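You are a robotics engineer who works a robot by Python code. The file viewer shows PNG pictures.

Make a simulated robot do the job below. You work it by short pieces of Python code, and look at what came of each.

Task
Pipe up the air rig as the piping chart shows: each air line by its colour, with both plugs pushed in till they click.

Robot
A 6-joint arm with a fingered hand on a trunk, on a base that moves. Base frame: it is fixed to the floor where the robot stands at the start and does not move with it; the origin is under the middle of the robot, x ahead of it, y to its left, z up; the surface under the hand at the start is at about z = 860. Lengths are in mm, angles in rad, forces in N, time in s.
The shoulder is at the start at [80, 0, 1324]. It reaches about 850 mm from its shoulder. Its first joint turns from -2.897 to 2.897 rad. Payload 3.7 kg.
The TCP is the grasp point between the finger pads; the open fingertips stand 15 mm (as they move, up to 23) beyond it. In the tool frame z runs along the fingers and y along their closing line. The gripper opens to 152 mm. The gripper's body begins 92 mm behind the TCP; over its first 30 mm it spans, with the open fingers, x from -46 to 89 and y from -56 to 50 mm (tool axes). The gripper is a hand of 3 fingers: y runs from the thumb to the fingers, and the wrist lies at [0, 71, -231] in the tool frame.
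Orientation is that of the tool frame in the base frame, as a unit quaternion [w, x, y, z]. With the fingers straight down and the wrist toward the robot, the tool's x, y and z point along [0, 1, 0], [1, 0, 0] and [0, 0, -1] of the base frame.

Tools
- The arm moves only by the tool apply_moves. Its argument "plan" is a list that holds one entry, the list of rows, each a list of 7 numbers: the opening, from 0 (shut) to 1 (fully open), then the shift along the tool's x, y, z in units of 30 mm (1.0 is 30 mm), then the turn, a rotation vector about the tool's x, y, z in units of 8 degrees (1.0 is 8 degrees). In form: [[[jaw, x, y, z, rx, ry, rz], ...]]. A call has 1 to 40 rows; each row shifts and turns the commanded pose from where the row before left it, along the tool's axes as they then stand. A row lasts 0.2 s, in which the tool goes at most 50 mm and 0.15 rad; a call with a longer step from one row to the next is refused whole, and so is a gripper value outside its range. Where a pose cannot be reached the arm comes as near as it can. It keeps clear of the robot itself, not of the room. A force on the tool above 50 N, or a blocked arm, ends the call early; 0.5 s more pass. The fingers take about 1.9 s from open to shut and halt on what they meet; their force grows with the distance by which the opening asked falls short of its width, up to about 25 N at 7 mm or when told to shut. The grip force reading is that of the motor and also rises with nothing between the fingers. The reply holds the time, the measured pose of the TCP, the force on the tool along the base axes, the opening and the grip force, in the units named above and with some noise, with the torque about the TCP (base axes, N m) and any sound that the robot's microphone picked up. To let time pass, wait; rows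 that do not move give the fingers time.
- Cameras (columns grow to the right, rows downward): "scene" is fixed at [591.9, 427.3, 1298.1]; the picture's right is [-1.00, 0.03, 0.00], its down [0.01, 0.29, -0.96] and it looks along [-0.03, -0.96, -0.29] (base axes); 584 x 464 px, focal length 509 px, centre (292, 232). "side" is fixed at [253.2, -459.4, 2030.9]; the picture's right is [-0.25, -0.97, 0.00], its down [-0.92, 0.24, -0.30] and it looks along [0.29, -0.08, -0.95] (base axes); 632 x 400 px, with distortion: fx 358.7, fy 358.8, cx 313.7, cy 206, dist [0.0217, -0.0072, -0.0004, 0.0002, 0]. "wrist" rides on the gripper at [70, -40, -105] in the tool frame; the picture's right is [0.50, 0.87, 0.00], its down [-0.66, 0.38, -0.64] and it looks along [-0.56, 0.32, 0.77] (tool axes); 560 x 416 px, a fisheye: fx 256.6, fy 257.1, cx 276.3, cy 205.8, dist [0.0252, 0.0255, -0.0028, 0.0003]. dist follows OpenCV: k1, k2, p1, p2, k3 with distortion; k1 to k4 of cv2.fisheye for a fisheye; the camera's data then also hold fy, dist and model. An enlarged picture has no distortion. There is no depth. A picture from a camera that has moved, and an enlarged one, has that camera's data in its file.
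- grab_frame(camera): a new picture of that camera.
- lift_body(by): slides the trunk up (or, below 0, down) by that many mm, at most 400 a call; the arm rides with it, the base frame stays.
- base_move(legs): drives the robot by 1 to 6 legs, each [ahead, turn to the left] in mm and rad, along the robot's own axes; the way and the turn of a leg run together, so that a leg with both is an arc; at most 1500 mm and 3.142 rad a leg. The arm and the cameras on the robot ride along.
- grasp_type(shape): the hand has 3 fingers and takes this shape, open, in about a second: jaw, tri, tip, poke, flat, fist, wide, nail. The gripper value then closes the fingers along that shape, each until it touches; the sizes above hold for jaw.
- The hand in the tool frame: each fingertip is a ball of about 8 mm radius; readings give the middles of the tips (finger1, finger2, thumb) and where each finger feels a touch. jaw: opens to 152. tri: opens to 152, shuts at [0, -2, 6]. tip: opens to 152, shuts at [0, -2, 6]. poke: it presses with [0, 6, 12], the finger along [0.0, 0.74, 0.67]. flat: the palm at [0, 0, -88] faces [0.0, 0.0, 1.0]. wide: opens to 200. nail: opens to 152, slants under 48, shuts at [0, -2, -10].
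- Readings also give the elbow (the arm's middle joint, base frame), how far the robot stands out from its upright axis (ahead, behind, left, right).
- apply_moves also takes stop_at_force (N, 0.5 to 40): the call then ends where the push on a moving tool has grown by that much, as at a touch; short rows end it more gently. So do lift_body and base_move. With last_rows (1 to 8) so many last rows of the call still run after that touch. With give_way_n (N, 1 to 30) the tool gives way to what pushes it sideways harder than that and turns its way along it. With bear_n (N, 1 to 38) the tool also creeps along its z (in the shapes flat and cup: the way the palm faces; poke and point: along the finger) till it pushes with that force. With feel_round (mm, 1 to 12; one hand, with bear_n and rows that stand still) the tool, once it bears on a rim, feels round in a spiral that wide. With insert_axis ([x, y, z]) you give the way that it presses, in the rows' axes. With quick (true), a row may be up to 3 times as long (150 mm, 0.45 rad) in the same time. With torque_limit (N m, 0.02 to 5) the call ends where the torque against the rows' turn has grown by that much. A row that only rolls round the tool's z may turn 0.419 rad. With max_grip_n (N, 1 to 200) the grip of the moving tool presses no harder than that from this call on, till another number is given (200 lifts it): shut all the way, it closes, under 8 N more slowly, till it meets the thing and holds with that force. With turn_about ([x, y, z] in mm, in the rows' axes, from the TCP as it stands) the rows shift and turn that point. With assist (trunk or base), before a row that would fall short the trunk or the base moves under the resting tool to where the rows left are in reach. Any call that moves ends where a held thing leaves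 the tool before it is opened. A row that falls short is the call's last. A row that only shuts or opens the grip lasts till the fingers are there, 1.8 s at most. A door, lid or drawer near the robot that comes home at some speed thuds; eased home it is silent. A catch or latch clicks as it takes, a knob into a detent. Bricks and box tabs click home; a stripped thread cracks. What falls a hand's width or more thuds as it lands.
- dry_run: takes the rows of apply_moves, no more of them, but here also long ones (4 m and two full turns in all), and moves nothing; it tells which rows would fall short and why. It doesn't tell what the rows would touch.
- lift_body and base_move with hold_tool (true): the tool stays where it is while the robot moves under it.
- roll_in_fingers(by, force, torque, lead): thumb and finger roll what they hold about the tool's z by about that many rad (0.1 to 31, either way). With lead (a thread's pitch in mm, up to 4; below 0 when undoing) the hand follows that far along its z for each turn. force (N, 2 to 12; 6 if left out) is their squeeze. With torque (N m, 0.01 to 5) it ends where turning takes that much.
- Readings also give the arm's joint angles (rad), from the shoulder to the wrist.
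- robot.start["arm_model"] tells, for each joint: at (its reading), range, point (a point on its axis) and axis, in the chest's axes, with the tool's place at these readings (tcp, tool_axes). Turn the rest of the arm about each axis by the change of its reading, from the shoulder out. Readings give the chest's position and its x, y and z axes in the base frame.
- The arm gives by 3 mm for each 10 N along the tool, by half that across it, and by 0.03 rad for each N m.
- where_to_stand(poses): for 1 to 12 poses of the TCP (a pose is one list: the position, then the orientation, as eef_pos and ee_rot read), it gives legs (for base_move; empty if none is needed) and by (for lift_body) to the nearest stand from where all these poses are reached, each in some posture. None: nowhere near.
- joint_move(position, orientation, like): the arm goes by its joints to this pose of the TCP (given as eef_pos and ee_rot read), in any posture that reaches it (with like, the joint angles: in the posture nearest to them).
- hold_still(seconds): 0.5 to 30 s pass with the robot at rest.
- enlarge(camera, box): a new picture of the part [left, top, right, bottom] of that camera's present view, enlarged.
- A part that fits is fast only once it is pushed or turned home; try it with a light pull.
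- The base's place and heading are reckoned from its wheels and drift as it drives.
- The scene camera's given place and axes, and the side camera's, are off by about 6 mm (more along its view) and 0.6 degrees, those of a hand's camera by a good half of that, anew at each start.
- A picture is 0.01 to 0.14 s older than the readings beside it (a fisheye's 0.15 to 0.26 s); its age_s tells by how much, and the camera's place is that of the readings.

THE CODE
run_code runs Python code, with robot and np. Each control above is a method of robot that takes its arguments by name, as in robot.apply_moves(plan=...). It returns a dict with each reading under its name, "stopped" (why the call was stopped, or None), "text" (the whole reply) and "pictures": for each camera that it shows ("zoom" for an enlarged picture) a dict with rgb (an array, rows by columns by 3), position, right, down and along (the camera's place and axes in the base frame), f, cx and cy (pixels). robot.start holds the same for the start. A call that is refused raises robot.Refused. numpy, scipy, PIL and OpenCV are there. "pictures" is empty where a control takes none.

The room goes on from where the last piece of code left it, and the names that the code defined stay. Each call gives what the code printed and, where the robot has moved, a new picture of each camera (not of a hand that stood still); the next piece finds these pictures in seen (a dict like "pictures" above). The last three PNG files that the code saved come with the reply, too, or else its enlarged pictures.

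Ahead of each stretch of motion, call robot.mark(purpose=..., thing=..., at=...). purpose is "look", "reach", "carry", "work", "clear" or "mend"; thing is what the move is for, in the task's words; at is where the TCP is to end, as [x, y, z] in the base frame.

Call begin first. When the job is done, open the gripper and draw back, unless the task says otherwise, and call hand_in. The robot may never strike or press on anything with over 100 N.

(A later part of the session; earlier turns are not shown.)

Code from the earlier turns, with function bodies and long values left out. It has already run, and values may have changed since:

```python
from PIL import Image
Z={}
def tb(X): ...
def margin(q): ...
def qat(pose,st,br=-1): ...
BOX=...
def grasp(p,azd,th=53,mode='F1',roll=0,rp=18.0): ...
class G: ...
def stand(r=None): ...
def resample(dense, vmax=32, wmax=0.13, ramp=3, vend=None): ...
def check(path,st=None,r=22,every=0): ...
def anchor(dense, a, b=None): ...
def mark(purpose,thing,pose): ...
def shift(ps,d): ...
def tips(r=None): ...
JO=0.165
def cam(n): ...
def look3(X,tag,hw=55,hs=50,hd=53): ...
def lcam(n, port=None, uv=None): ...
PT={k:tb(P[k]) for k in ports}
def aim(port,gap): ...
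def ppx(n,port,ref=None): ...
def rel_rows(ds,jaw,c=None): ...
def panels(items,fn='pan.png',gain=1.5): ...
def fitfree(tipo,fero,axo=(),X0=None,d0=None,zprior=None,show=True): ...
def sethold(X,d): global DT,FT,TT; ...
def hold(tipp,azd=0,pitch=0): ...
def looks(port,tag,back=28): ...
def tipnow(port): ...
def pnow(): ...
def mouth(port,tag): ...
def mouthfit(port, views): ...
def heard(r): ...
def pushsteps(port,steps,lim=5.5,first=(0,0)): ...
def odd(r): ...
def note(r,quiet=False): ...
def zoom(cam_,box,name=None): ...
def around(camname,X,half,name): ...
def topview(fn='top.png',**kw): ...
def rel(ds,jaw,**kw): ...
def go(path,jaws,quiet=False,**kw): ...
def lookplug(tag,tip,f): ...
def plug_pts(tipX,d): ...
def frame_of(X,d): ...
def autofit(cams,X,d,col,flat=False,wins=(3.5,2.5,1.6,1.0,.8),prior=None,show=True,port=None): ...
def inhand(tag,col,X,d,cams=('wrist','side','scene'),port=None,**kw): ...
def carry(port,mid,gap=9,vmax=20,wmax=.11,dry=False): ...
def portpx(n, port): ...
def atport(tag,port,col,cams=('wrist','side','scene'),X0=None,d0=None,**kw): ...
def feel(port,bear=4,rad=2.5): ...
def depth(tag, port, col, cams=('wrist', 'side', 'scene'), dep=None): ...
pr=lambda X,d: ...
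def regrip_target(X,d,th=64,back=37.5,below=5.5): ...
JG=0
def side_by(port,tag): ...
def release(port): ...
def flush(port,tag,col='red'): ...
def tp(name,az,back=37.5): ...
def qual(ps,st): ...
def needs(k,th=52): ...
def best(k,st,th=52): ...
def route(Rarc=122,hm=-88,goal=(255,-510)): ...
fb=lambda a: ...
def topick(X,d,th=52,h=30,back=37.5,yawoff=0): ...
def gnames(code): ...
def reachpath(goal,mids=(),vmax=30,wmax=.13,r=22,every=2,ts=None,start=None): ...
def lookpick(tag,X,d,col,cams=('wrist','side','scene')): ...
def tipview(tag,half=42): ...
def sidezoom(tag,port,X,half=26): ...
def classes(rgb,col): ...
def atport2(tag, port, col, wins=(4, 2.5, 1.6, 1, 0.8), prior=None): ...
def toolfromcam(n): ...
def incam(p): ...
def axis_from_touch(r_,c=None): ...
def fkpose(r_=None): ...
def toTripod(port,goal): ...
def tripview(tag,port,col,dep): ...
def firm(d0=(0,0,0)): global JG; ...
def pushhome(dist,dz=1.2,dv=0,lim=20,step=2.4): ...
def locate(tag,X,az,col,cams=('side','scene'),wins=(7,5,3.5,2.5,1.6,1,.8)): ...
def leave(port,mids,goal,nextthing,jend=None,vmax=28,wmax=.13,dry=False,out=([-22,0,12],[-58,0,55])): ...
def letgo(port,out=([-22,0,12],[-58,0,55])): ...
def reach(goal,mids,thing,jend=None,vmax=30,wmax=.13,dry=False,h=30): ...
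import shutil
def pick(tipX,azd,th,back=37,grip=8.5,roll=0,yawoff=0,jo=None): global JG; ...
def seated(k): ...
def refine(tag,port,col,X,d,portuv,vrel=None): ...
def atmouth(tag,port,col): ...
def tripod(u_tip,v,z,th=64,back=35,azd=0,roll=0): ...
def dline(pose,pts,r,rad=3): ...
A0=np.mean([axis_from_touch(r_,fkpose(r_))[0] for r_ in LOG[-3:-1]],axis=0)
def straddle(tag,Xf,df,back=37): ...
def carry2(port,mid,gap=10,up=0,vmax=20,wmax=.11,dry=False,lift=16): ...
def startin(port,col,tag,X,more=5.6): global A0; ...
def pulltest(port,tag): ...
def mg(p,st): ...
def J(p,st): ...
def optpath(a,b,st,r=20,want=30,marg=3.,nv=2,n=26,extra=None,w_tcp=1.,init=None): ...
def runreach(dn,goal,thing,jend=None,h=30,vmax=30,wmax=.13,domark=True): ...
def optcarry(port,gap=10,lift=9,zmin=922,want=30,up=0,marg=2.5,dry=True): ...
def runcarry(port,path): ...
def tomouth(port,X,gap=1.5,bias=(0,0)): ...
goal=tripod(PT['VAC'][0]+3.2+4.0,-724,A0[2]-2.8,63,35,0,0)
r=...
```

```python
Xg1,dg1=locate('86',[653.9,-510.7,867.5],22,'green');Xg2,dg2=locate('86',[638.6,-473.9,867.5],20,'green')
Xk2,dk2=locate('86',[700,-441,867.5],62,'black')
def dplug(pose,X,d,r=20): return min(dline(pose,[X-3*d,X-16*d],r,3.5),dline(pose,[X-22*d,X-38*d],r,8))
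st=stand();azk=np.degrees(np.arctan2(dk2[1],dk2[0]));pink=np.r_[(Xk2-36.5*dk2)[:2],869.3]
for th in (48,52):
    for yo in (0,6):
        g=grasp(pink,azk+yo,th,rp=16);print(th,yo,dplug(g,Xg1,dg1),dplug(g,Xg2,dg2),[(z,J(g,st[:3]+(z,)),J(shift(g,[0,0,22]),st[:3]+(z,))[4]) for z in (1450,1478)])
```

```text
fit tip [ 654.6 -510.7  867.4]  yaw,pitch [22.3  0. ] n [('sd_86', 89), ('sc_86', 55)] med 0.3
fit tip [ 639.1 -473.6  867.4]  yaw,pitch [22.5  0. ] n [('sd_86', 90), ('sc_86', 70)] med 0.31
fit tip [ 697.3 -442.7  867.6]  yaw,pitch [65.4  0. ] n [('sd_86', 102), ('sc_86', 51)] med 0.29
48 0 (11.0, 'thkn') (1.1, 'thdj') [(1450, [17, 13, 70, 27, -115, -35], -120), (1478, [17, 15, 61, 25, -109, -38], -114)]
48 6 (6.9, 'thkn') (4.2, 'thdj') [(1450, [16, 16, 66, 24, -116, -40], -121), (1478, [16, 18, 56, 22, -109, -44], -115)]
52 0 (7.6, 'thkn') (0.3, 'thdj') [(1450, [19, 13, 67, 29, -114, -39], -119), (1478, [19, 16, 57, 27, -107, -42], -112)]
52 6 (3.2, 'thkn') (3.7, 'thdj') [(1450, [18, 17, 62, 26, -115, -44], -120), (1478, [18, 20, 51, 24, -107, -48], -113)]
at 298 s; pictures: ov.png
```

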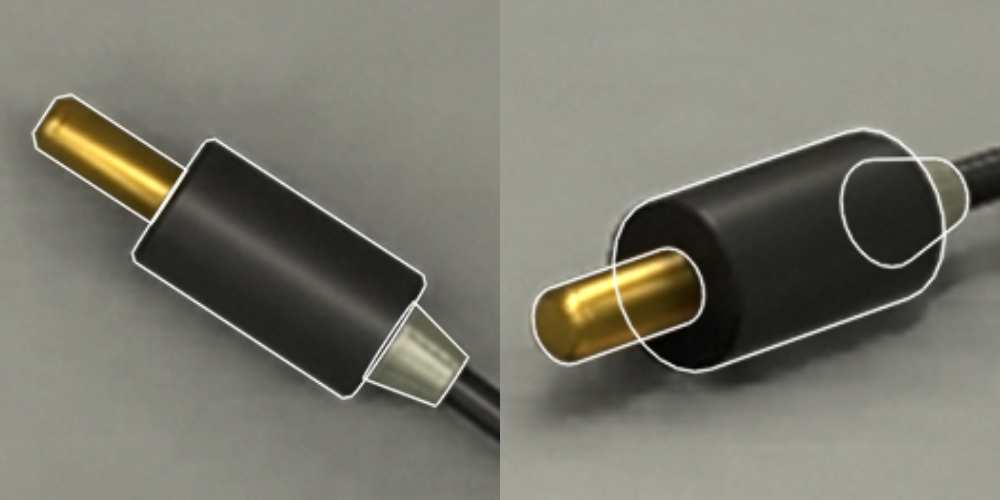

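```python
goal=topick(Xk2+[1.5,1.5,0],dk2,th=51,h=20,back=36.5,yawoff=3)
BOX['floorplugs']=(590,705,-540,-440,860,876)
s_=st[:3]+(1478,);dn=optpath(shift(fkpose(),[0,0,28]),goal,s_,want=40,marg=2.5);pth=resample(dn,vmax=30,wmax=.13,ramp=2);check(pth,s_,r=20,every=2)
if min(np.degrees(margin(qat(p,s_))) for p in pth)>1.5:
    mark('reach','black air line plug',shift(goal,[0,0,-20]))
    r=note(robot.lift_body(by=1478.5-stand()[3]));print(stand())
    dn=anchor(dn,fkpose(),goal)
    r=runreach(dn,goal,'black air line',jend=JO,h=20,domark=False)
    o=lookpick('87',Xk2,dk2,'black');tipview('87');straddle('87',Xk2,dk2)
```

```text
rows 12 qmin [  18.    6.   63.   26. -113.  -41.] qmax [  51.   16.   89.   50. -101.   -7.] max dq 4.3 margin 2.4 clear (3.7, 'floorplugs', 'thtip') 11
   0 [ 716.3 -712.9  987.8] [  51.    6.   89.   50. -101.   -7.] (63.3, 'hoseVAC', 'f2tip')
   2 [ 720.9 -666.6  973. ] [  46.    7.   85.   46. -105.  -14.] (54.5, 'hoseVAC', 'f2dj')
   4 [ 726.3 -615.7  966.3] [  40.    9.   81.   44. -109.  -23.] (62.4, 'vac', 'f1tip')
   6 [ 726.4 -563.6  956.9] [  33.   11.   76.   40. -111.  -31.] (55.0, 'hexAIR', 'f2tip')
   8 [ 714.  -513.9  934.8] [  26.   14.   70.   35. -112.  -37.] (38.0, 'floorplugs', 'thtip')
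   10 [ 690.4 -479.9  906.2] [  19.   15.   64.   28. -113.  -41.] (10.3, 'floorplugs', 'thtip')
t 298.7 tcp [ 714.8 -722.8  992.3] F [-0.1 -0.8  0.5] w 28.2 gf 0.0 q [  52.    5.   90.   51. -101.   -6.] touch None
(np.float64(251.02381027846917), np.float64(-514.7146206847904), np.float64(-1.8084556101585134), np.float64(1475.9))
rows 13 qmin [  18.    5.   64.   27. -113.  -41.] qmax [  51.   15.   89.   50. -102.   -7.] max dq 4.2 margin 1.8 clear (3.7, 'floorplugs', 'thtip') 11
t 301.6 tcp [ 681.7 -472.3  901.7] F [ 0.8 -0.5 -0.3] w 25.7 gf 0.1 q [  18.   15.   65.   27. -114.  -41.] touch None
err [-2.   1.4  2.2]
fixed: fit tip [ 697.3 -442.5  867.9]  yaw,pitch [65.7  0. ] n [('sd_87', 69), ('sc_87', 32)] med 0.34
wrist: fit tip [ 701.  -438.5  868. ]  yaw,pitch [66.3 -0. ] n [('w87_', 51)] med 0.09
[[ 688.2 -456.3  914.5]
 [ 697.3 -480.1  890.1]
 [ 664.5 -467.2  889.9]]
plug raised [457.3 375.4] tips [array([406.6, 361.5]), array([510.5, 393.5])] px/mm 3.7053329821335126
at 302 s; pictures: scene, wrist, side, ov.png, tips.png
```

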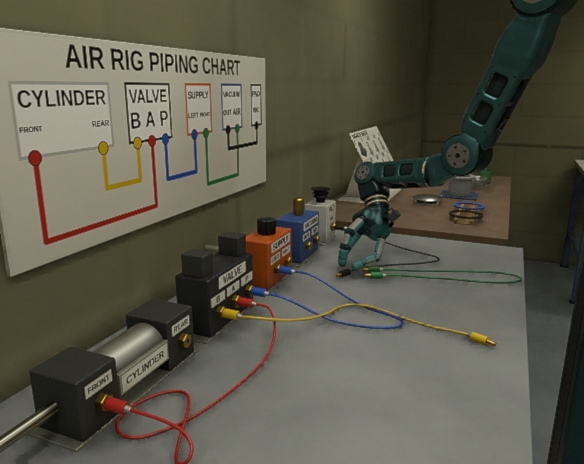

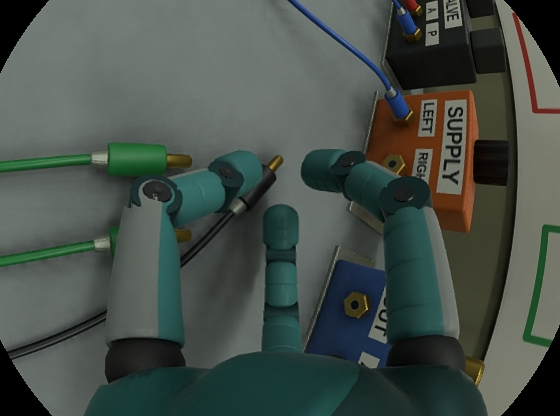

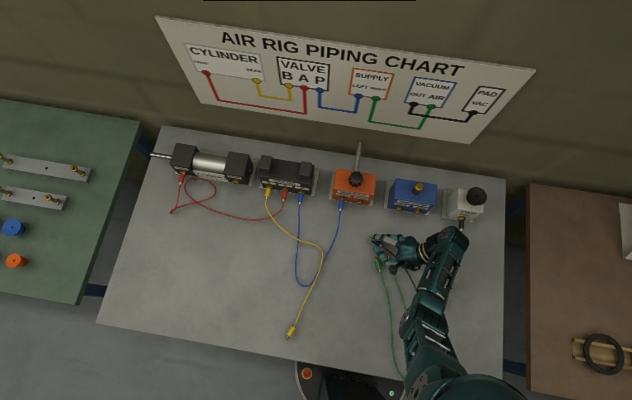

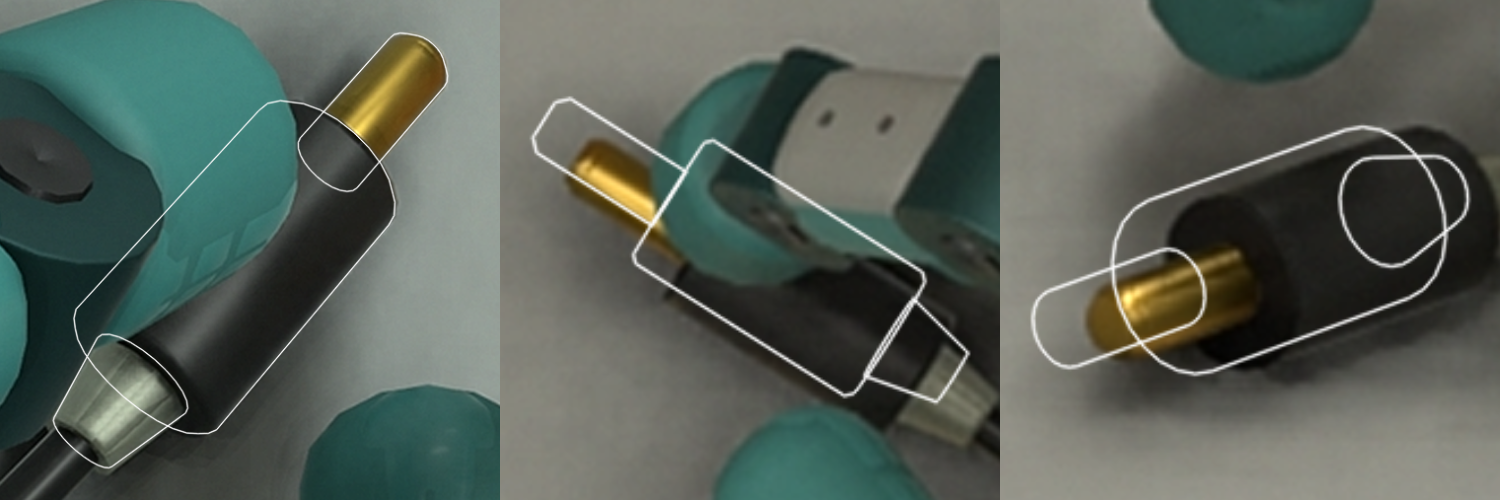

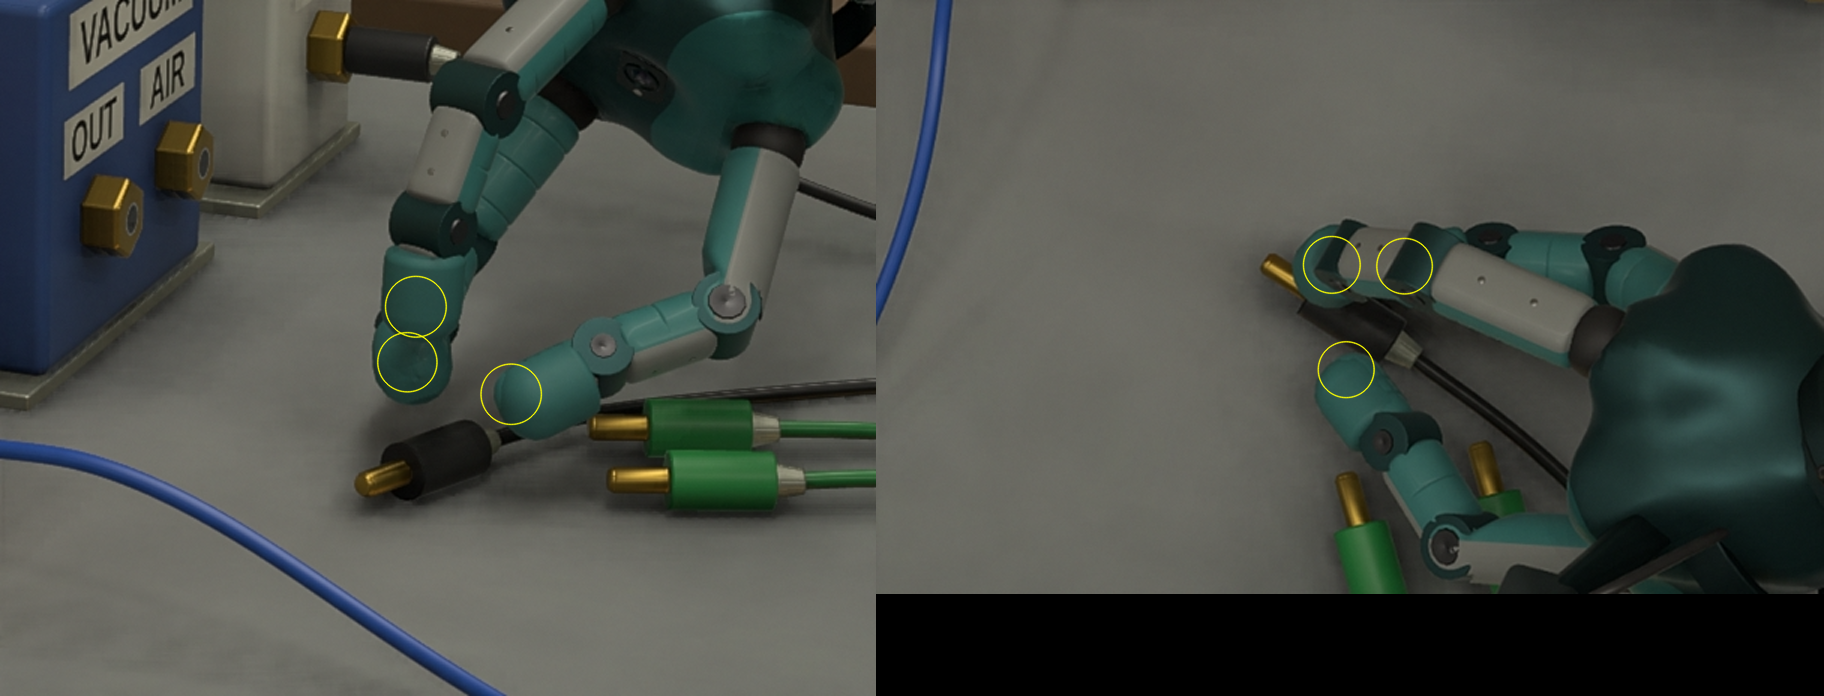

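```python
print(G.last.get('trunk travel left (down, up)'))
Xp=np.array([700.2,-439.8,868]);res_=pick(Xp,66,51,back=37,yawoff=2.5)
if res_:
    pin,f=res_;X,d=inhand('88','black',Xp,f,cams=('wrist',),flat=True)
    del BOX['floorplugs'];path2=optcarry('OUT',zmin=905,want=25,marg=2)
```

```text
[-839.0, 1.0]
  >> ["stopped in row 8: the force on the tool changed by as much as was asked; the commanded pose now lies on the row's line, as far along as the tool got"]
down [[692.0, -458.5, 894.1], [701.1, -482.4, 869.8], [669.0, -470.2, 870.2]] pin [ 685.2 -473.6  869.3] [None, None, [-4.7, -21.8, 15.1]] 24.5 0.2
t 304.7 tcp [ 685.5 -474.7  880.6] F [ 0.5 -1.5  0.8] w 18.5 gf 4.1 q [  18.   18.   55.   25. -108.  -44.] touch [None, [-11.8, 2.8, 6.3], [-3.3, -11.5, 6.3]]
t 305.6 tcp [ 685.3 -475.1  880.8] F [ 0.  -0.5  1.6] w 16.6 gf 4.7 q [  18.   18.   55.   25. -108.  -44.] touch [None, [-10.9, 3.0, 5.4], [-3.4, -11.9, 7.3]]
[[10.1, 6.2, 4.3], [-14.4, 8.6, 5.8], [0.4, -15.9, 5.7]] [[689.5, -465.1, 887.3], [698.6, -481.0, 870.8], [672.1, -470.4, 871.3]]
fit tip [ 700.6 -439.9  868. ]  yaw,pitch [66.4 -0. ] n [('w88_', 42)] med 0.18
theta eff 50.8 pinch behind tip 38.9 pinch off axis [ 0.3 -0.1  3.1]
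rows 17 qmin [  15.   -6.   58.   26. -111.  -43.] qmax [ 20.  17.  95.  42. -78.  20.] max dq 5.9 margin 3.9 clear (13.5, 'table', 'f2dj') 0
  tip [ 701. -440.  874.] az,pitch [66. -0.] [18, 17, 58, 26, -110, -43] [(13.5, 'table', 'f2dj')]
  tip [ 721. -443.  897.] az,pitch [61.  3.] [19, 15, 65, 31, -111, -38] [(33.9, 'table', 'thdj')]
  tip [ 749. -456.  913.] az,pitch [49.  4.] [20, 10, 75, 37, -107, -26] [(47.3, 'table', 'thdj')]
  tip [ 764. -472.  912.] az,pitch [36.  3.] [19, 5, 83, 39, -100, -14] [(46.4, 'table', 'thdj')]
  tip [ 771. -491.  907.] az,pitch [24.  2.] [18, 0, 88, 40, -93, -3] [(43.2, 'table', 'thdj')]
  tip [ 771. -511.  905.] az,pitch [11.  1.] [17, -3, 92, 40, -85, 9] [(40.7, 'hexOUT', 'f1tip')]
  tip [ 769. -527.  906.] az,pitch [0. 0.] [16, -6, 95, 42, -79, 19] [(43.2, 'hexOUT', 'f1tip')]
  tip [ 785. -527.  905.] az,pitch [0. 0.] [15, -4, 92, 42, -78, 20] [(27.3, 'hexOUT', 'f1tip')]
  tip [ 785. -527.  905.] az,pitch [-0.  0.] [15, -4, 92, 42, -78, 20] [(27.3, 'hexOUT', 'f1tip')]
at 306 s; pictures: scene, wrist, side, ov.png
```

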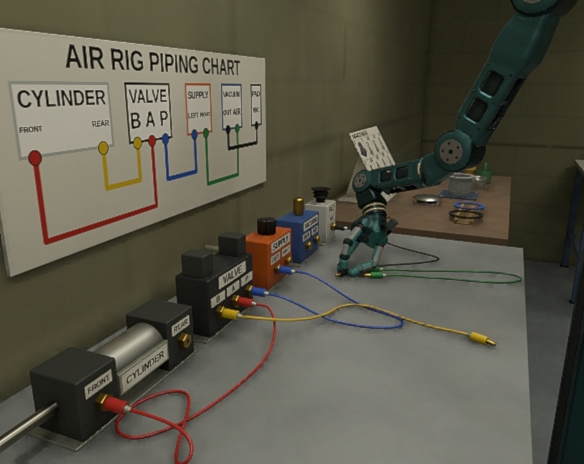

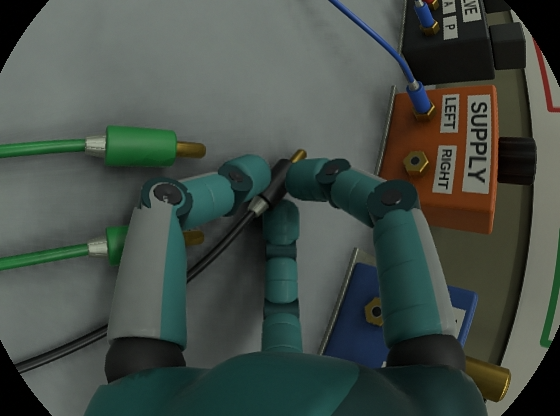

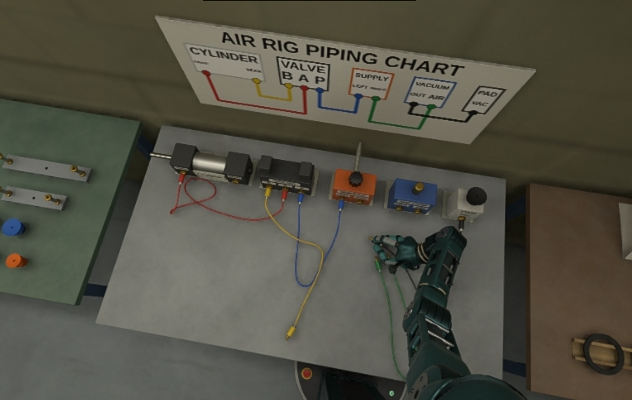

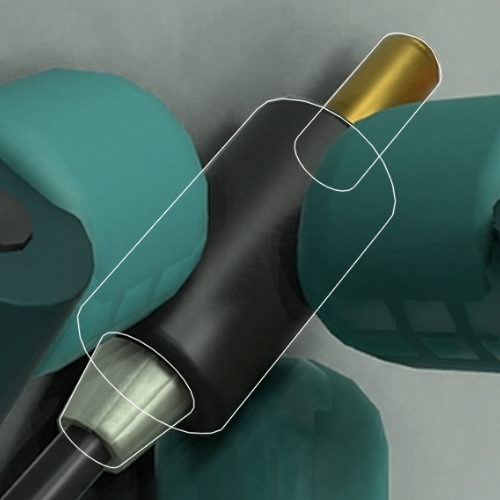

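```python
r=runcarry('OUT',path2)
X,d=atport('89','OUT','black');G.wshift=G.cs['w89_']['position']-cam('w89_')['position'];print(tb(G.wshift))
sidezoom('89','OUT',X)
```

```text
t 309.5 tcp [ 746.7 -526.6  915.8] F [-0.1  0.3 -0. ] w 17.9 gf 3.9 q [ 15.  -4.  91.  42. -77.  19.] touch [None, [-12.2, 2.9, 6.5], [-4.0, -10.5, 6.9]]
[[9.9, 6.2, 2.6], [-14.4, 8.6, 5.8], [0.4, -15.9, 5.7]] lag [ 0.4  0.2 -1.9]
w89_ port px [366.4 187.1] score 0.81 shift mm [ 1.2 -2.4]
sd_89 port px [325.4 152.2] score 0.08 shift mm [ 0.2 -0. ]
sc_89 port px [236.4 229. ] score 0.22 shift mm [-0.   0.2]
fit tip [ 782.2 -529.5  904. ] rel [-12.5  -2.6  -0.9] yaw,pitch [1.  1.5] n [('w89_', 30), ('sd_89', 35), ('sc_89', 55)] med 0.36
theta eff 49.5 pinch behind tip 35.9 pinch off axis [-0.1  3.1  3. ]
[-1.9 -1.4 -1.1]
port [320.2 188.2] tip [324.5 234.9] px/mm 3.782291873441344 (396, 632, 3)
at 310 s; pictures: scene, wrist, side, ov.png, sz.png
```

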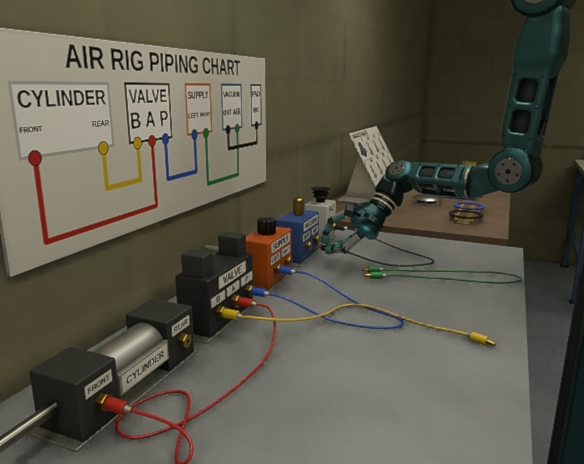

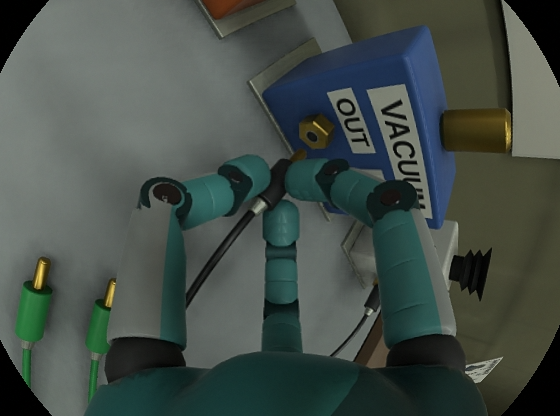

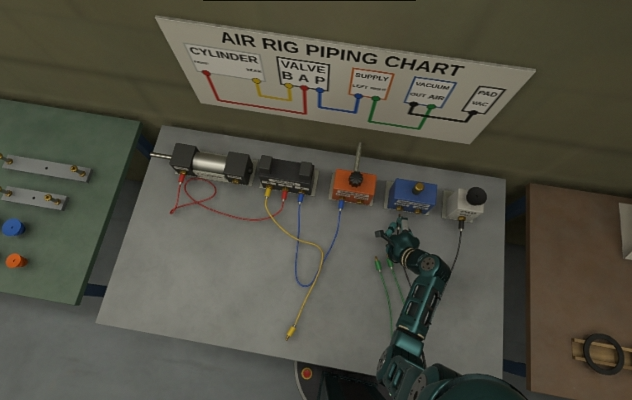

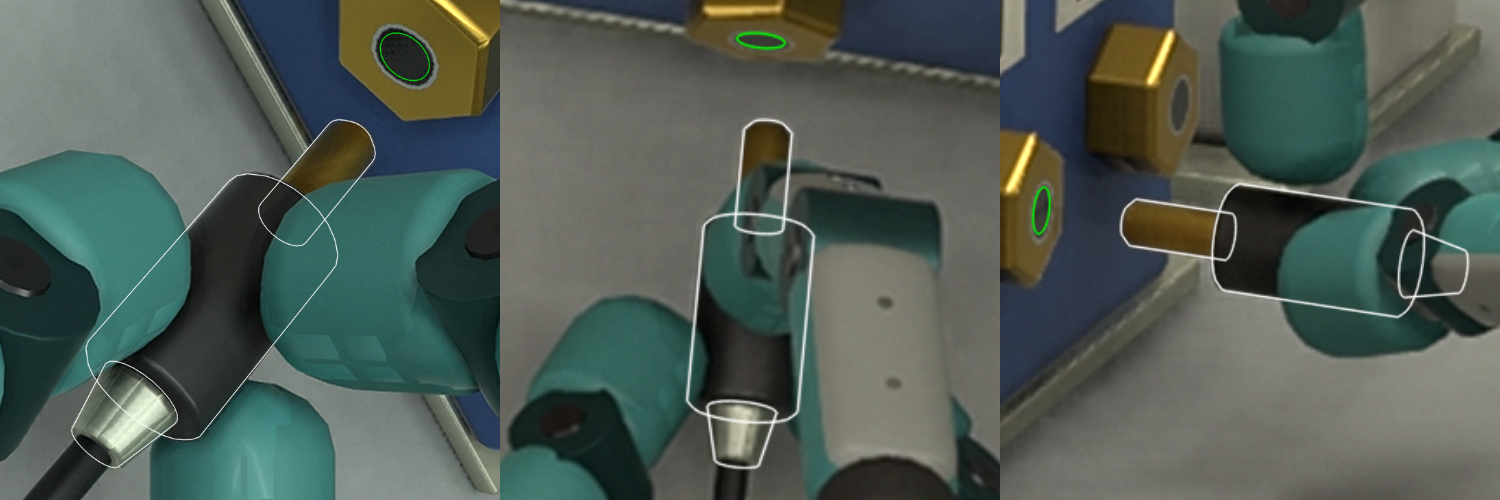

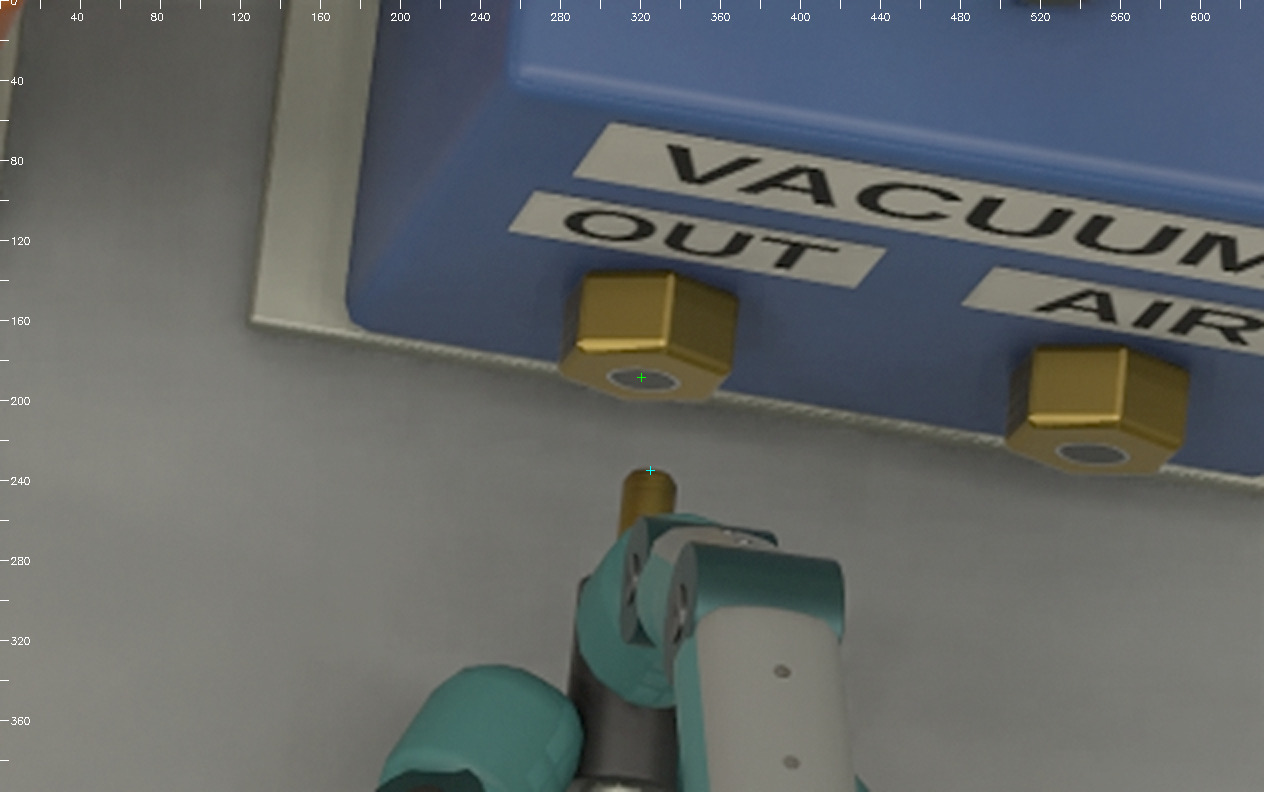

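```python
G.cs['sc_89']=lcam('sc_89','OUT',(236.4,229))
X,d=refine('89','OUT','black',X,d,(321.4,189.8))
r=tomouth('OUT',X,bias=(0,.3))
X,d=atmouth('90','OUT','black')
```

```text
fit tip [ 782.1 -529.4  904.3] rel [-12.6  -2.5  -0.7] yaw,pitch [0.7 1.4] n [('w89_', 34), ('sc_89', 55), ('sd_89z', 34)] med 0.33
theta eff 49.6 pinch behind tip 35.8 pinch off axis [-0.1  2.9  2.6]
t 310.9 tcp [ 758.4 -523.   917.1] F [ 0.4 -0.  -0.6] w 17.9 gf 3.9 q [ 12.  -2.  90.  41. -77.  24.] touch [None, [-12.3, 2.6, 6.5], [-4.1, -11.1, 7.3]]
tip [-1.3  0.5 -0.2] [-0.1 -0.1]
port score 0.32 [ 1.  -3.8]
wshift [-2.8 -2.6 -0.8] before [-1.9 -1.4 -1.1]
fit tip [ 794.2 -527.1  904.5] rel [-0.6 -0.2 -0.4] yaw,pitch [-1.4 -1.3] n [('w90_', 33), ('sd_90', 11), ('sc_90', 42)] med 0.4
theta eff 50.8 pinch behind tip 36.7 pinch off axis [0.1 2.8 2. ]
at 311 s; pictures: scene, wrist, side, ov.png
```

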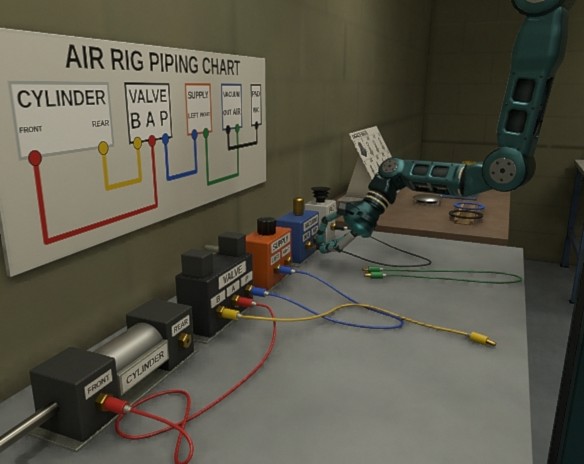

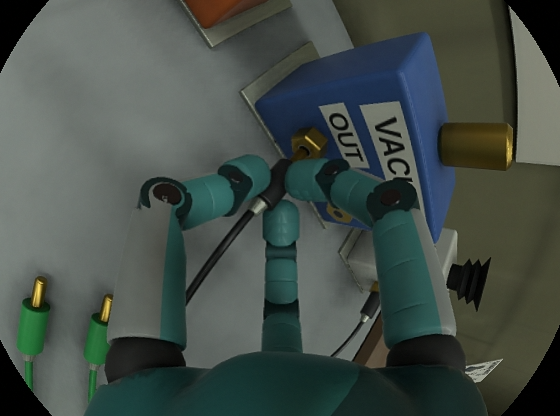

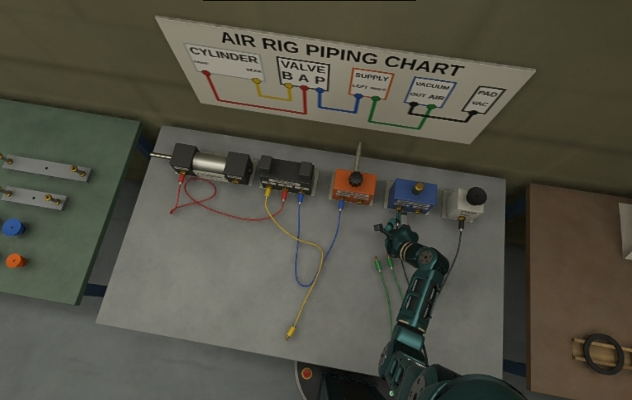

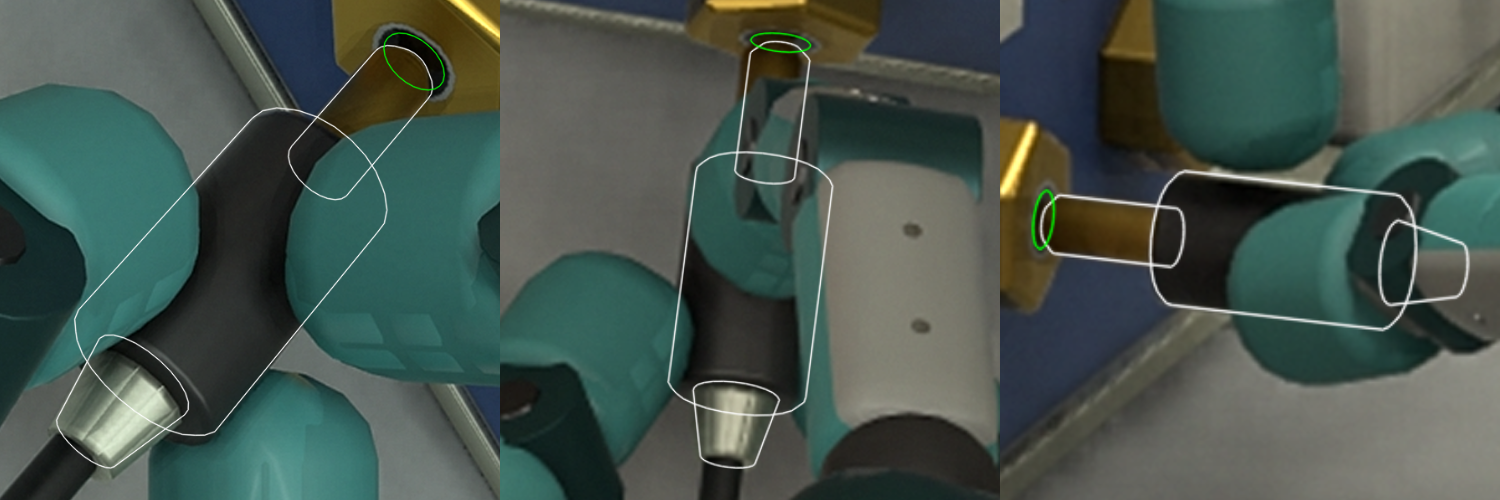

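```python
X=PT['OUT']+[-.7,.5,-.2];sethold(X,np.array([1.,0,0]))
X,d=startin('OUT','black','91',X,more=5.0)
```

```text
theta eff 49.6 pinch behind tip 36.4 pinch off axis [0.  3.  2.6]
t 312.6 tcp [ 762.1 -522.8  917.6] F [ 0.1 -0.2 -0.4] w 17.9 gf 3.7 q [ 13.  -1.  90.  41. -77.  24.] touch [None, [-12.3, 3.5, 6.2], [-3.9, -10.1, 6.9]]
[[9.9, 6.2, 2.6], [-14.4, 8.6, 5.8], [0.4, -15.9, 5.7]] [3.1 0.7 0.3]
A0 [ 759.8 -524.2  905.7]
t 314.1 tcp [ 766.4 -523.4  917.2] F [-2.9 -0.2 -0.2] w 15.8 gf 8.9 q [ 12.  -0.  89.  41. -77.  24.] touch [[3.0, 1.8, 10.9], [-11.0, 3.4, 6.3], [-2.3, -10.9, 6.1]]
[[4.0, 2.8, 1.0], [-14.1, 7.7, 5.1], [0.5, -14.6, 5.8]] [ 7.3  0.1 -0.2]
fit tip [ 799.2 -526.8  905.1] rel [4.5 0.1 0.2] yaw,pitch [-1.3  1.6] n [('w91_', 30), ('sc_91', 24), ('sd_91', 19)] med 0.39
at 314 s; pictures: scene, wrist, side, ov.png
```

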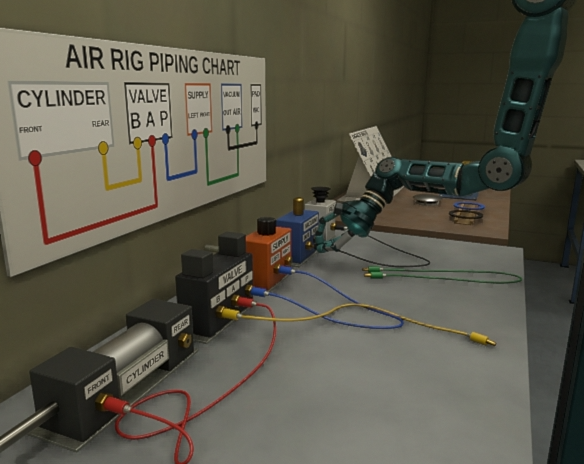

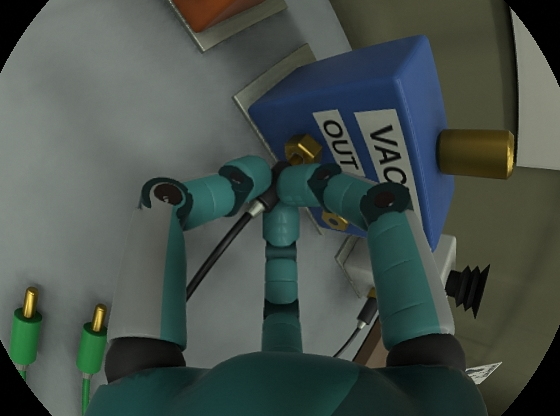

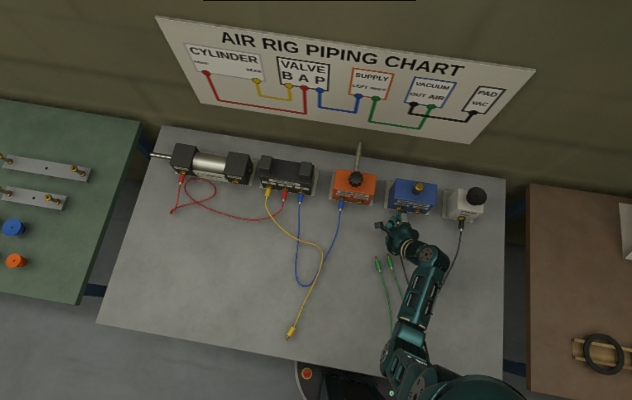

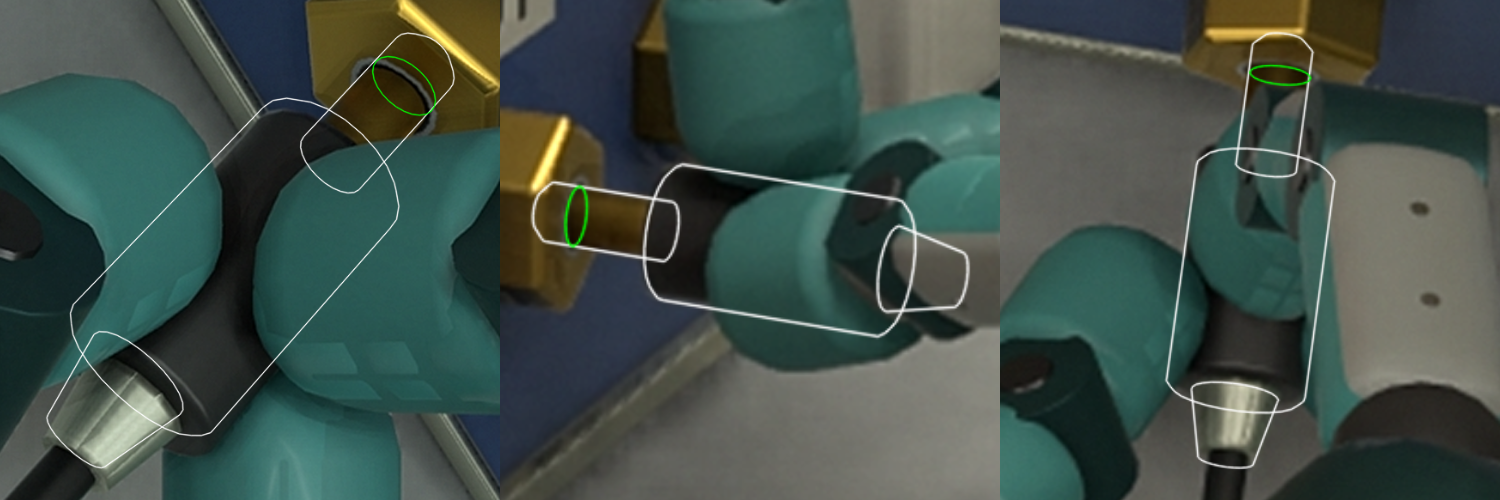

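```python
r=rel([[1.4,0,0],[2.8,0,0],[2.8,0,0]],JG)
goal=tripod(PT['OUT'][0]+2.2+4.8,-523.8,A0[2]-3.2,63,35,0,0)
r=toTripod('OUT',goal)
X,d=tripview('92','OUT','black',4.5);print(tips())
```

```text
t 315.2 tcp [ 769.5 -522.8  916.6] F [-6.1 -0.9  0. ] w 17.3 gf 8.5 q [ 12.   0.  89.  41. -77.  24.] touch [[1.5, 1.8, 10.1], [-11.8, 3.0, 5.8], [-3.3, -10.8, 5.6]]
t 316.9 tcp [ 759.4 -524.   906.5] F [-0.  -0.2  0.9] w 28.0 gf 0.0 q [ 15.  -6.  83.  52. -61.   4.] touch None
err [-1.4 -0.3  0.7]
fit tip [ 800.2 -526.7  905.3] rel [5.5 0.1 0.4] yaw,pitch [0.9 5. ] n [('w92_', 7), ('sc_92', 39), ('sd_92', 54)] med 0.32
[[ 773.9 -523.6  922.1]
 [ 759.2 -542.7  893.6]
 [ 759.8 -505.2  893.9]]
at 317 s; pictures: scene, wrist, side, ov.png
```

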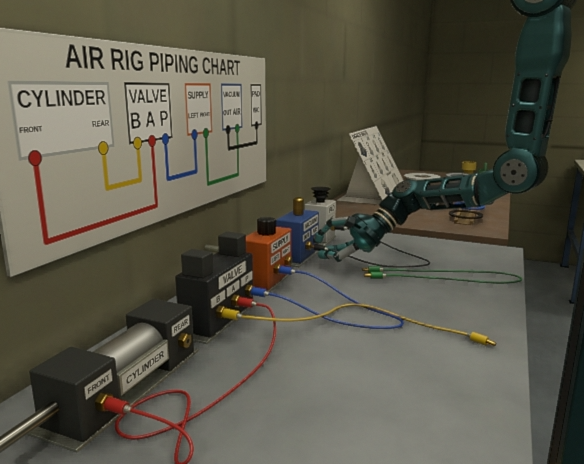

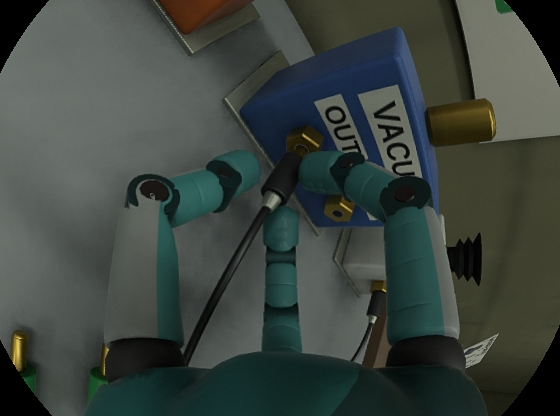

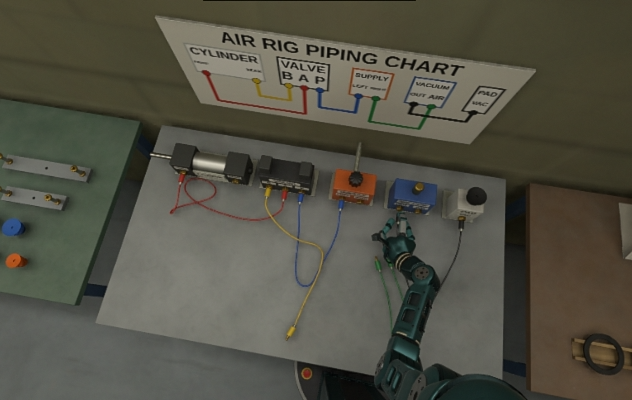

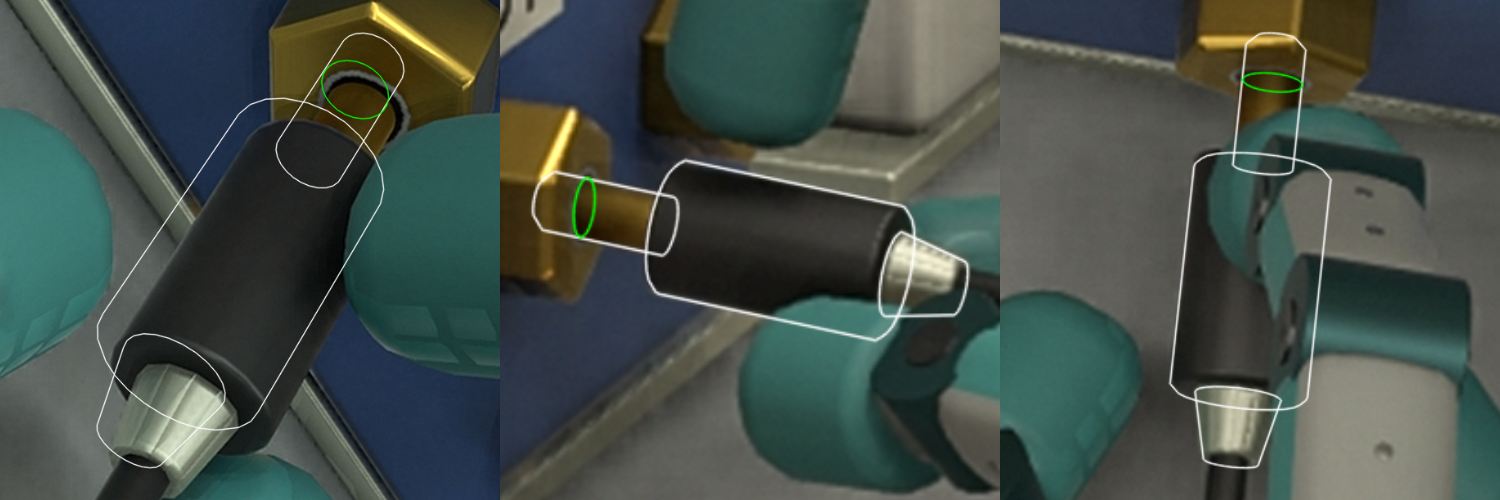

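```python
r=firm((1.2,0,0))
if all(r['touch']):
    r=pushhome(24.5,dz=2.4,lim=21)
flush('OUT','93')
```

```text
t 318.0 tcp [ 761.  -524.6  907.5] F [-0.2 -0.1  0.6] w 15.7 gf 13.1 q [ 14.  -5.  83.  52. -61.   4.] touch [[9.7, 5.1, 12.2], [-9.9, 3.7, 4.1], [-1.0, -10.3, 4.1]]
[[11.8, 6.7, 5.9], [-12.7, 6.8, 5.9], [0.3, -14.9, 5.1]]
t 320.7 tcp [ 775.  -523.6  910.4] F [-17.2  -1.7   6.4] w 16.5 gf 18.8 q [ 13.  -3.  80.  52. -60.   5.] touch [[8.2, 4.9, 12.1], [-9.0, 3.2, 5.7], [-0.7, -9.8, 4.3]]
  >> ['heard: snap']
heard snap [[10.9, 6.2, 4.2], [-11.5, 7.7, 5.2], [0.3, -14.9, 5.1]]
at 321 s; pictures: scene, wrist, side, ov.png
```

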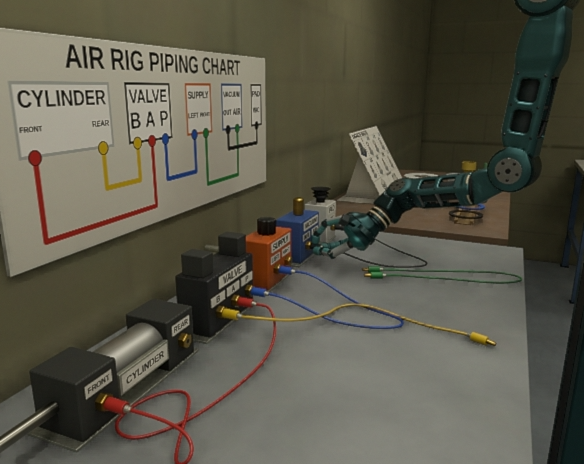

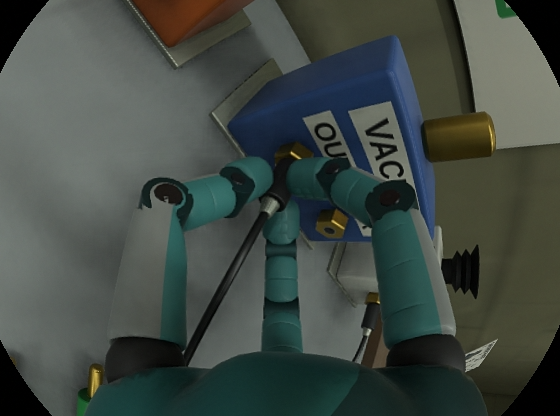

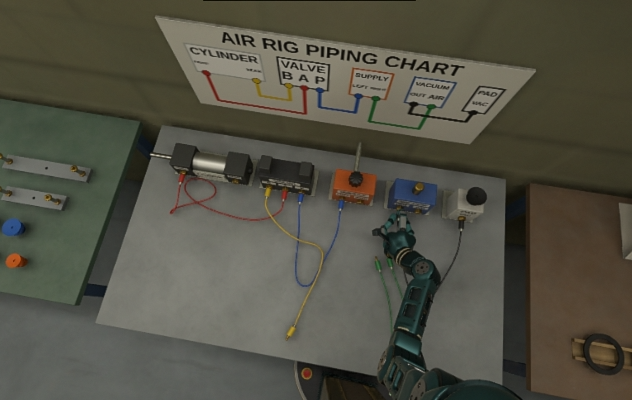

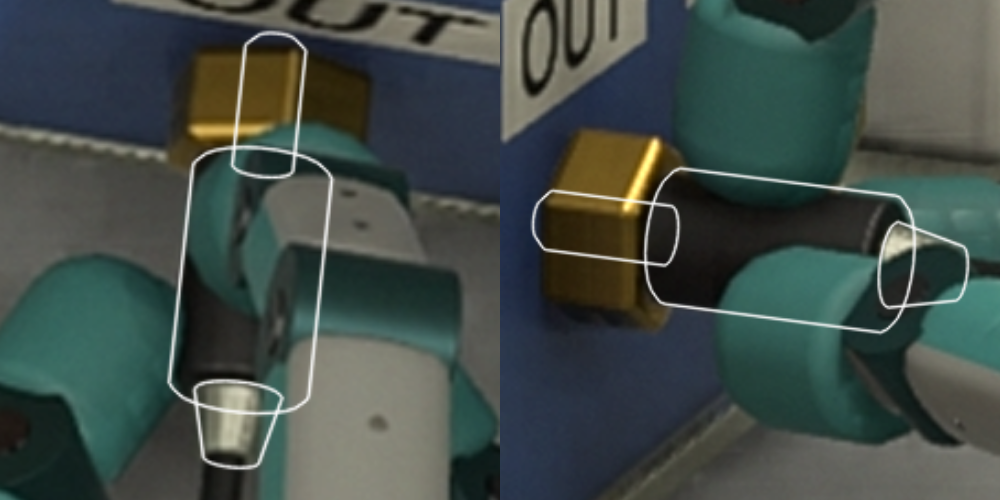

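```python
Fp=pulltest('OUT','94')
around('side',np.array([610,-530,868.]),50,'sd_94g');Image.fromarray(Z['sd_94g']['rgb']).resize((1264,800),Image.BICUBIC).save('gz.png')
Xg1,dg1=locate('94',Xg1,22.3,'green');Xg2,dg2=locate('94',Xg2,22.5,'green')
letgo('OUT');flush('OUT','94');seated('OUT')
around('scene',np.array([610,-530,868.]),49,'sc_94g');Image.fromarray(Z['sc_94g']['rgb']).resize((1168,928),Image.BICUBIC).save('gs.png')
```

```text
t 321.8 tcp [ 773.6 -523.   911.1] F [ 4.7 -0.  -1.4] w 15.6 gf 18.7 q [ 14.  -4.  82.  52. -61.   5.] touch [[6.0, 3.7, 10.1], [-8.9, 3.7, 5.2], [-1.0, -11.2, 4.3]]
pull 4.7
fit tip [ 654.6 -510.9  867.2]  yaw,pitch [22.  0.] n [('sd_94', 53), ('sc_94', 69)] med 0.27
fit tip [ 639.2 -473.6  867.4]  yaw,pitch [22.5  0. ] n [('sd_94', 94), ('sc_94', 62)] med 0.32
t 323.6 tcp [ 714.1 -524.7  967.6] F [0.7 0.2 0.4] w 29.0 gf 0.0 q [ 18. -15. 105.  48. -72.  12.] touch None
at 324 s; pictures: scene, wrist, side, gz.png, ov.png, gs.png
```

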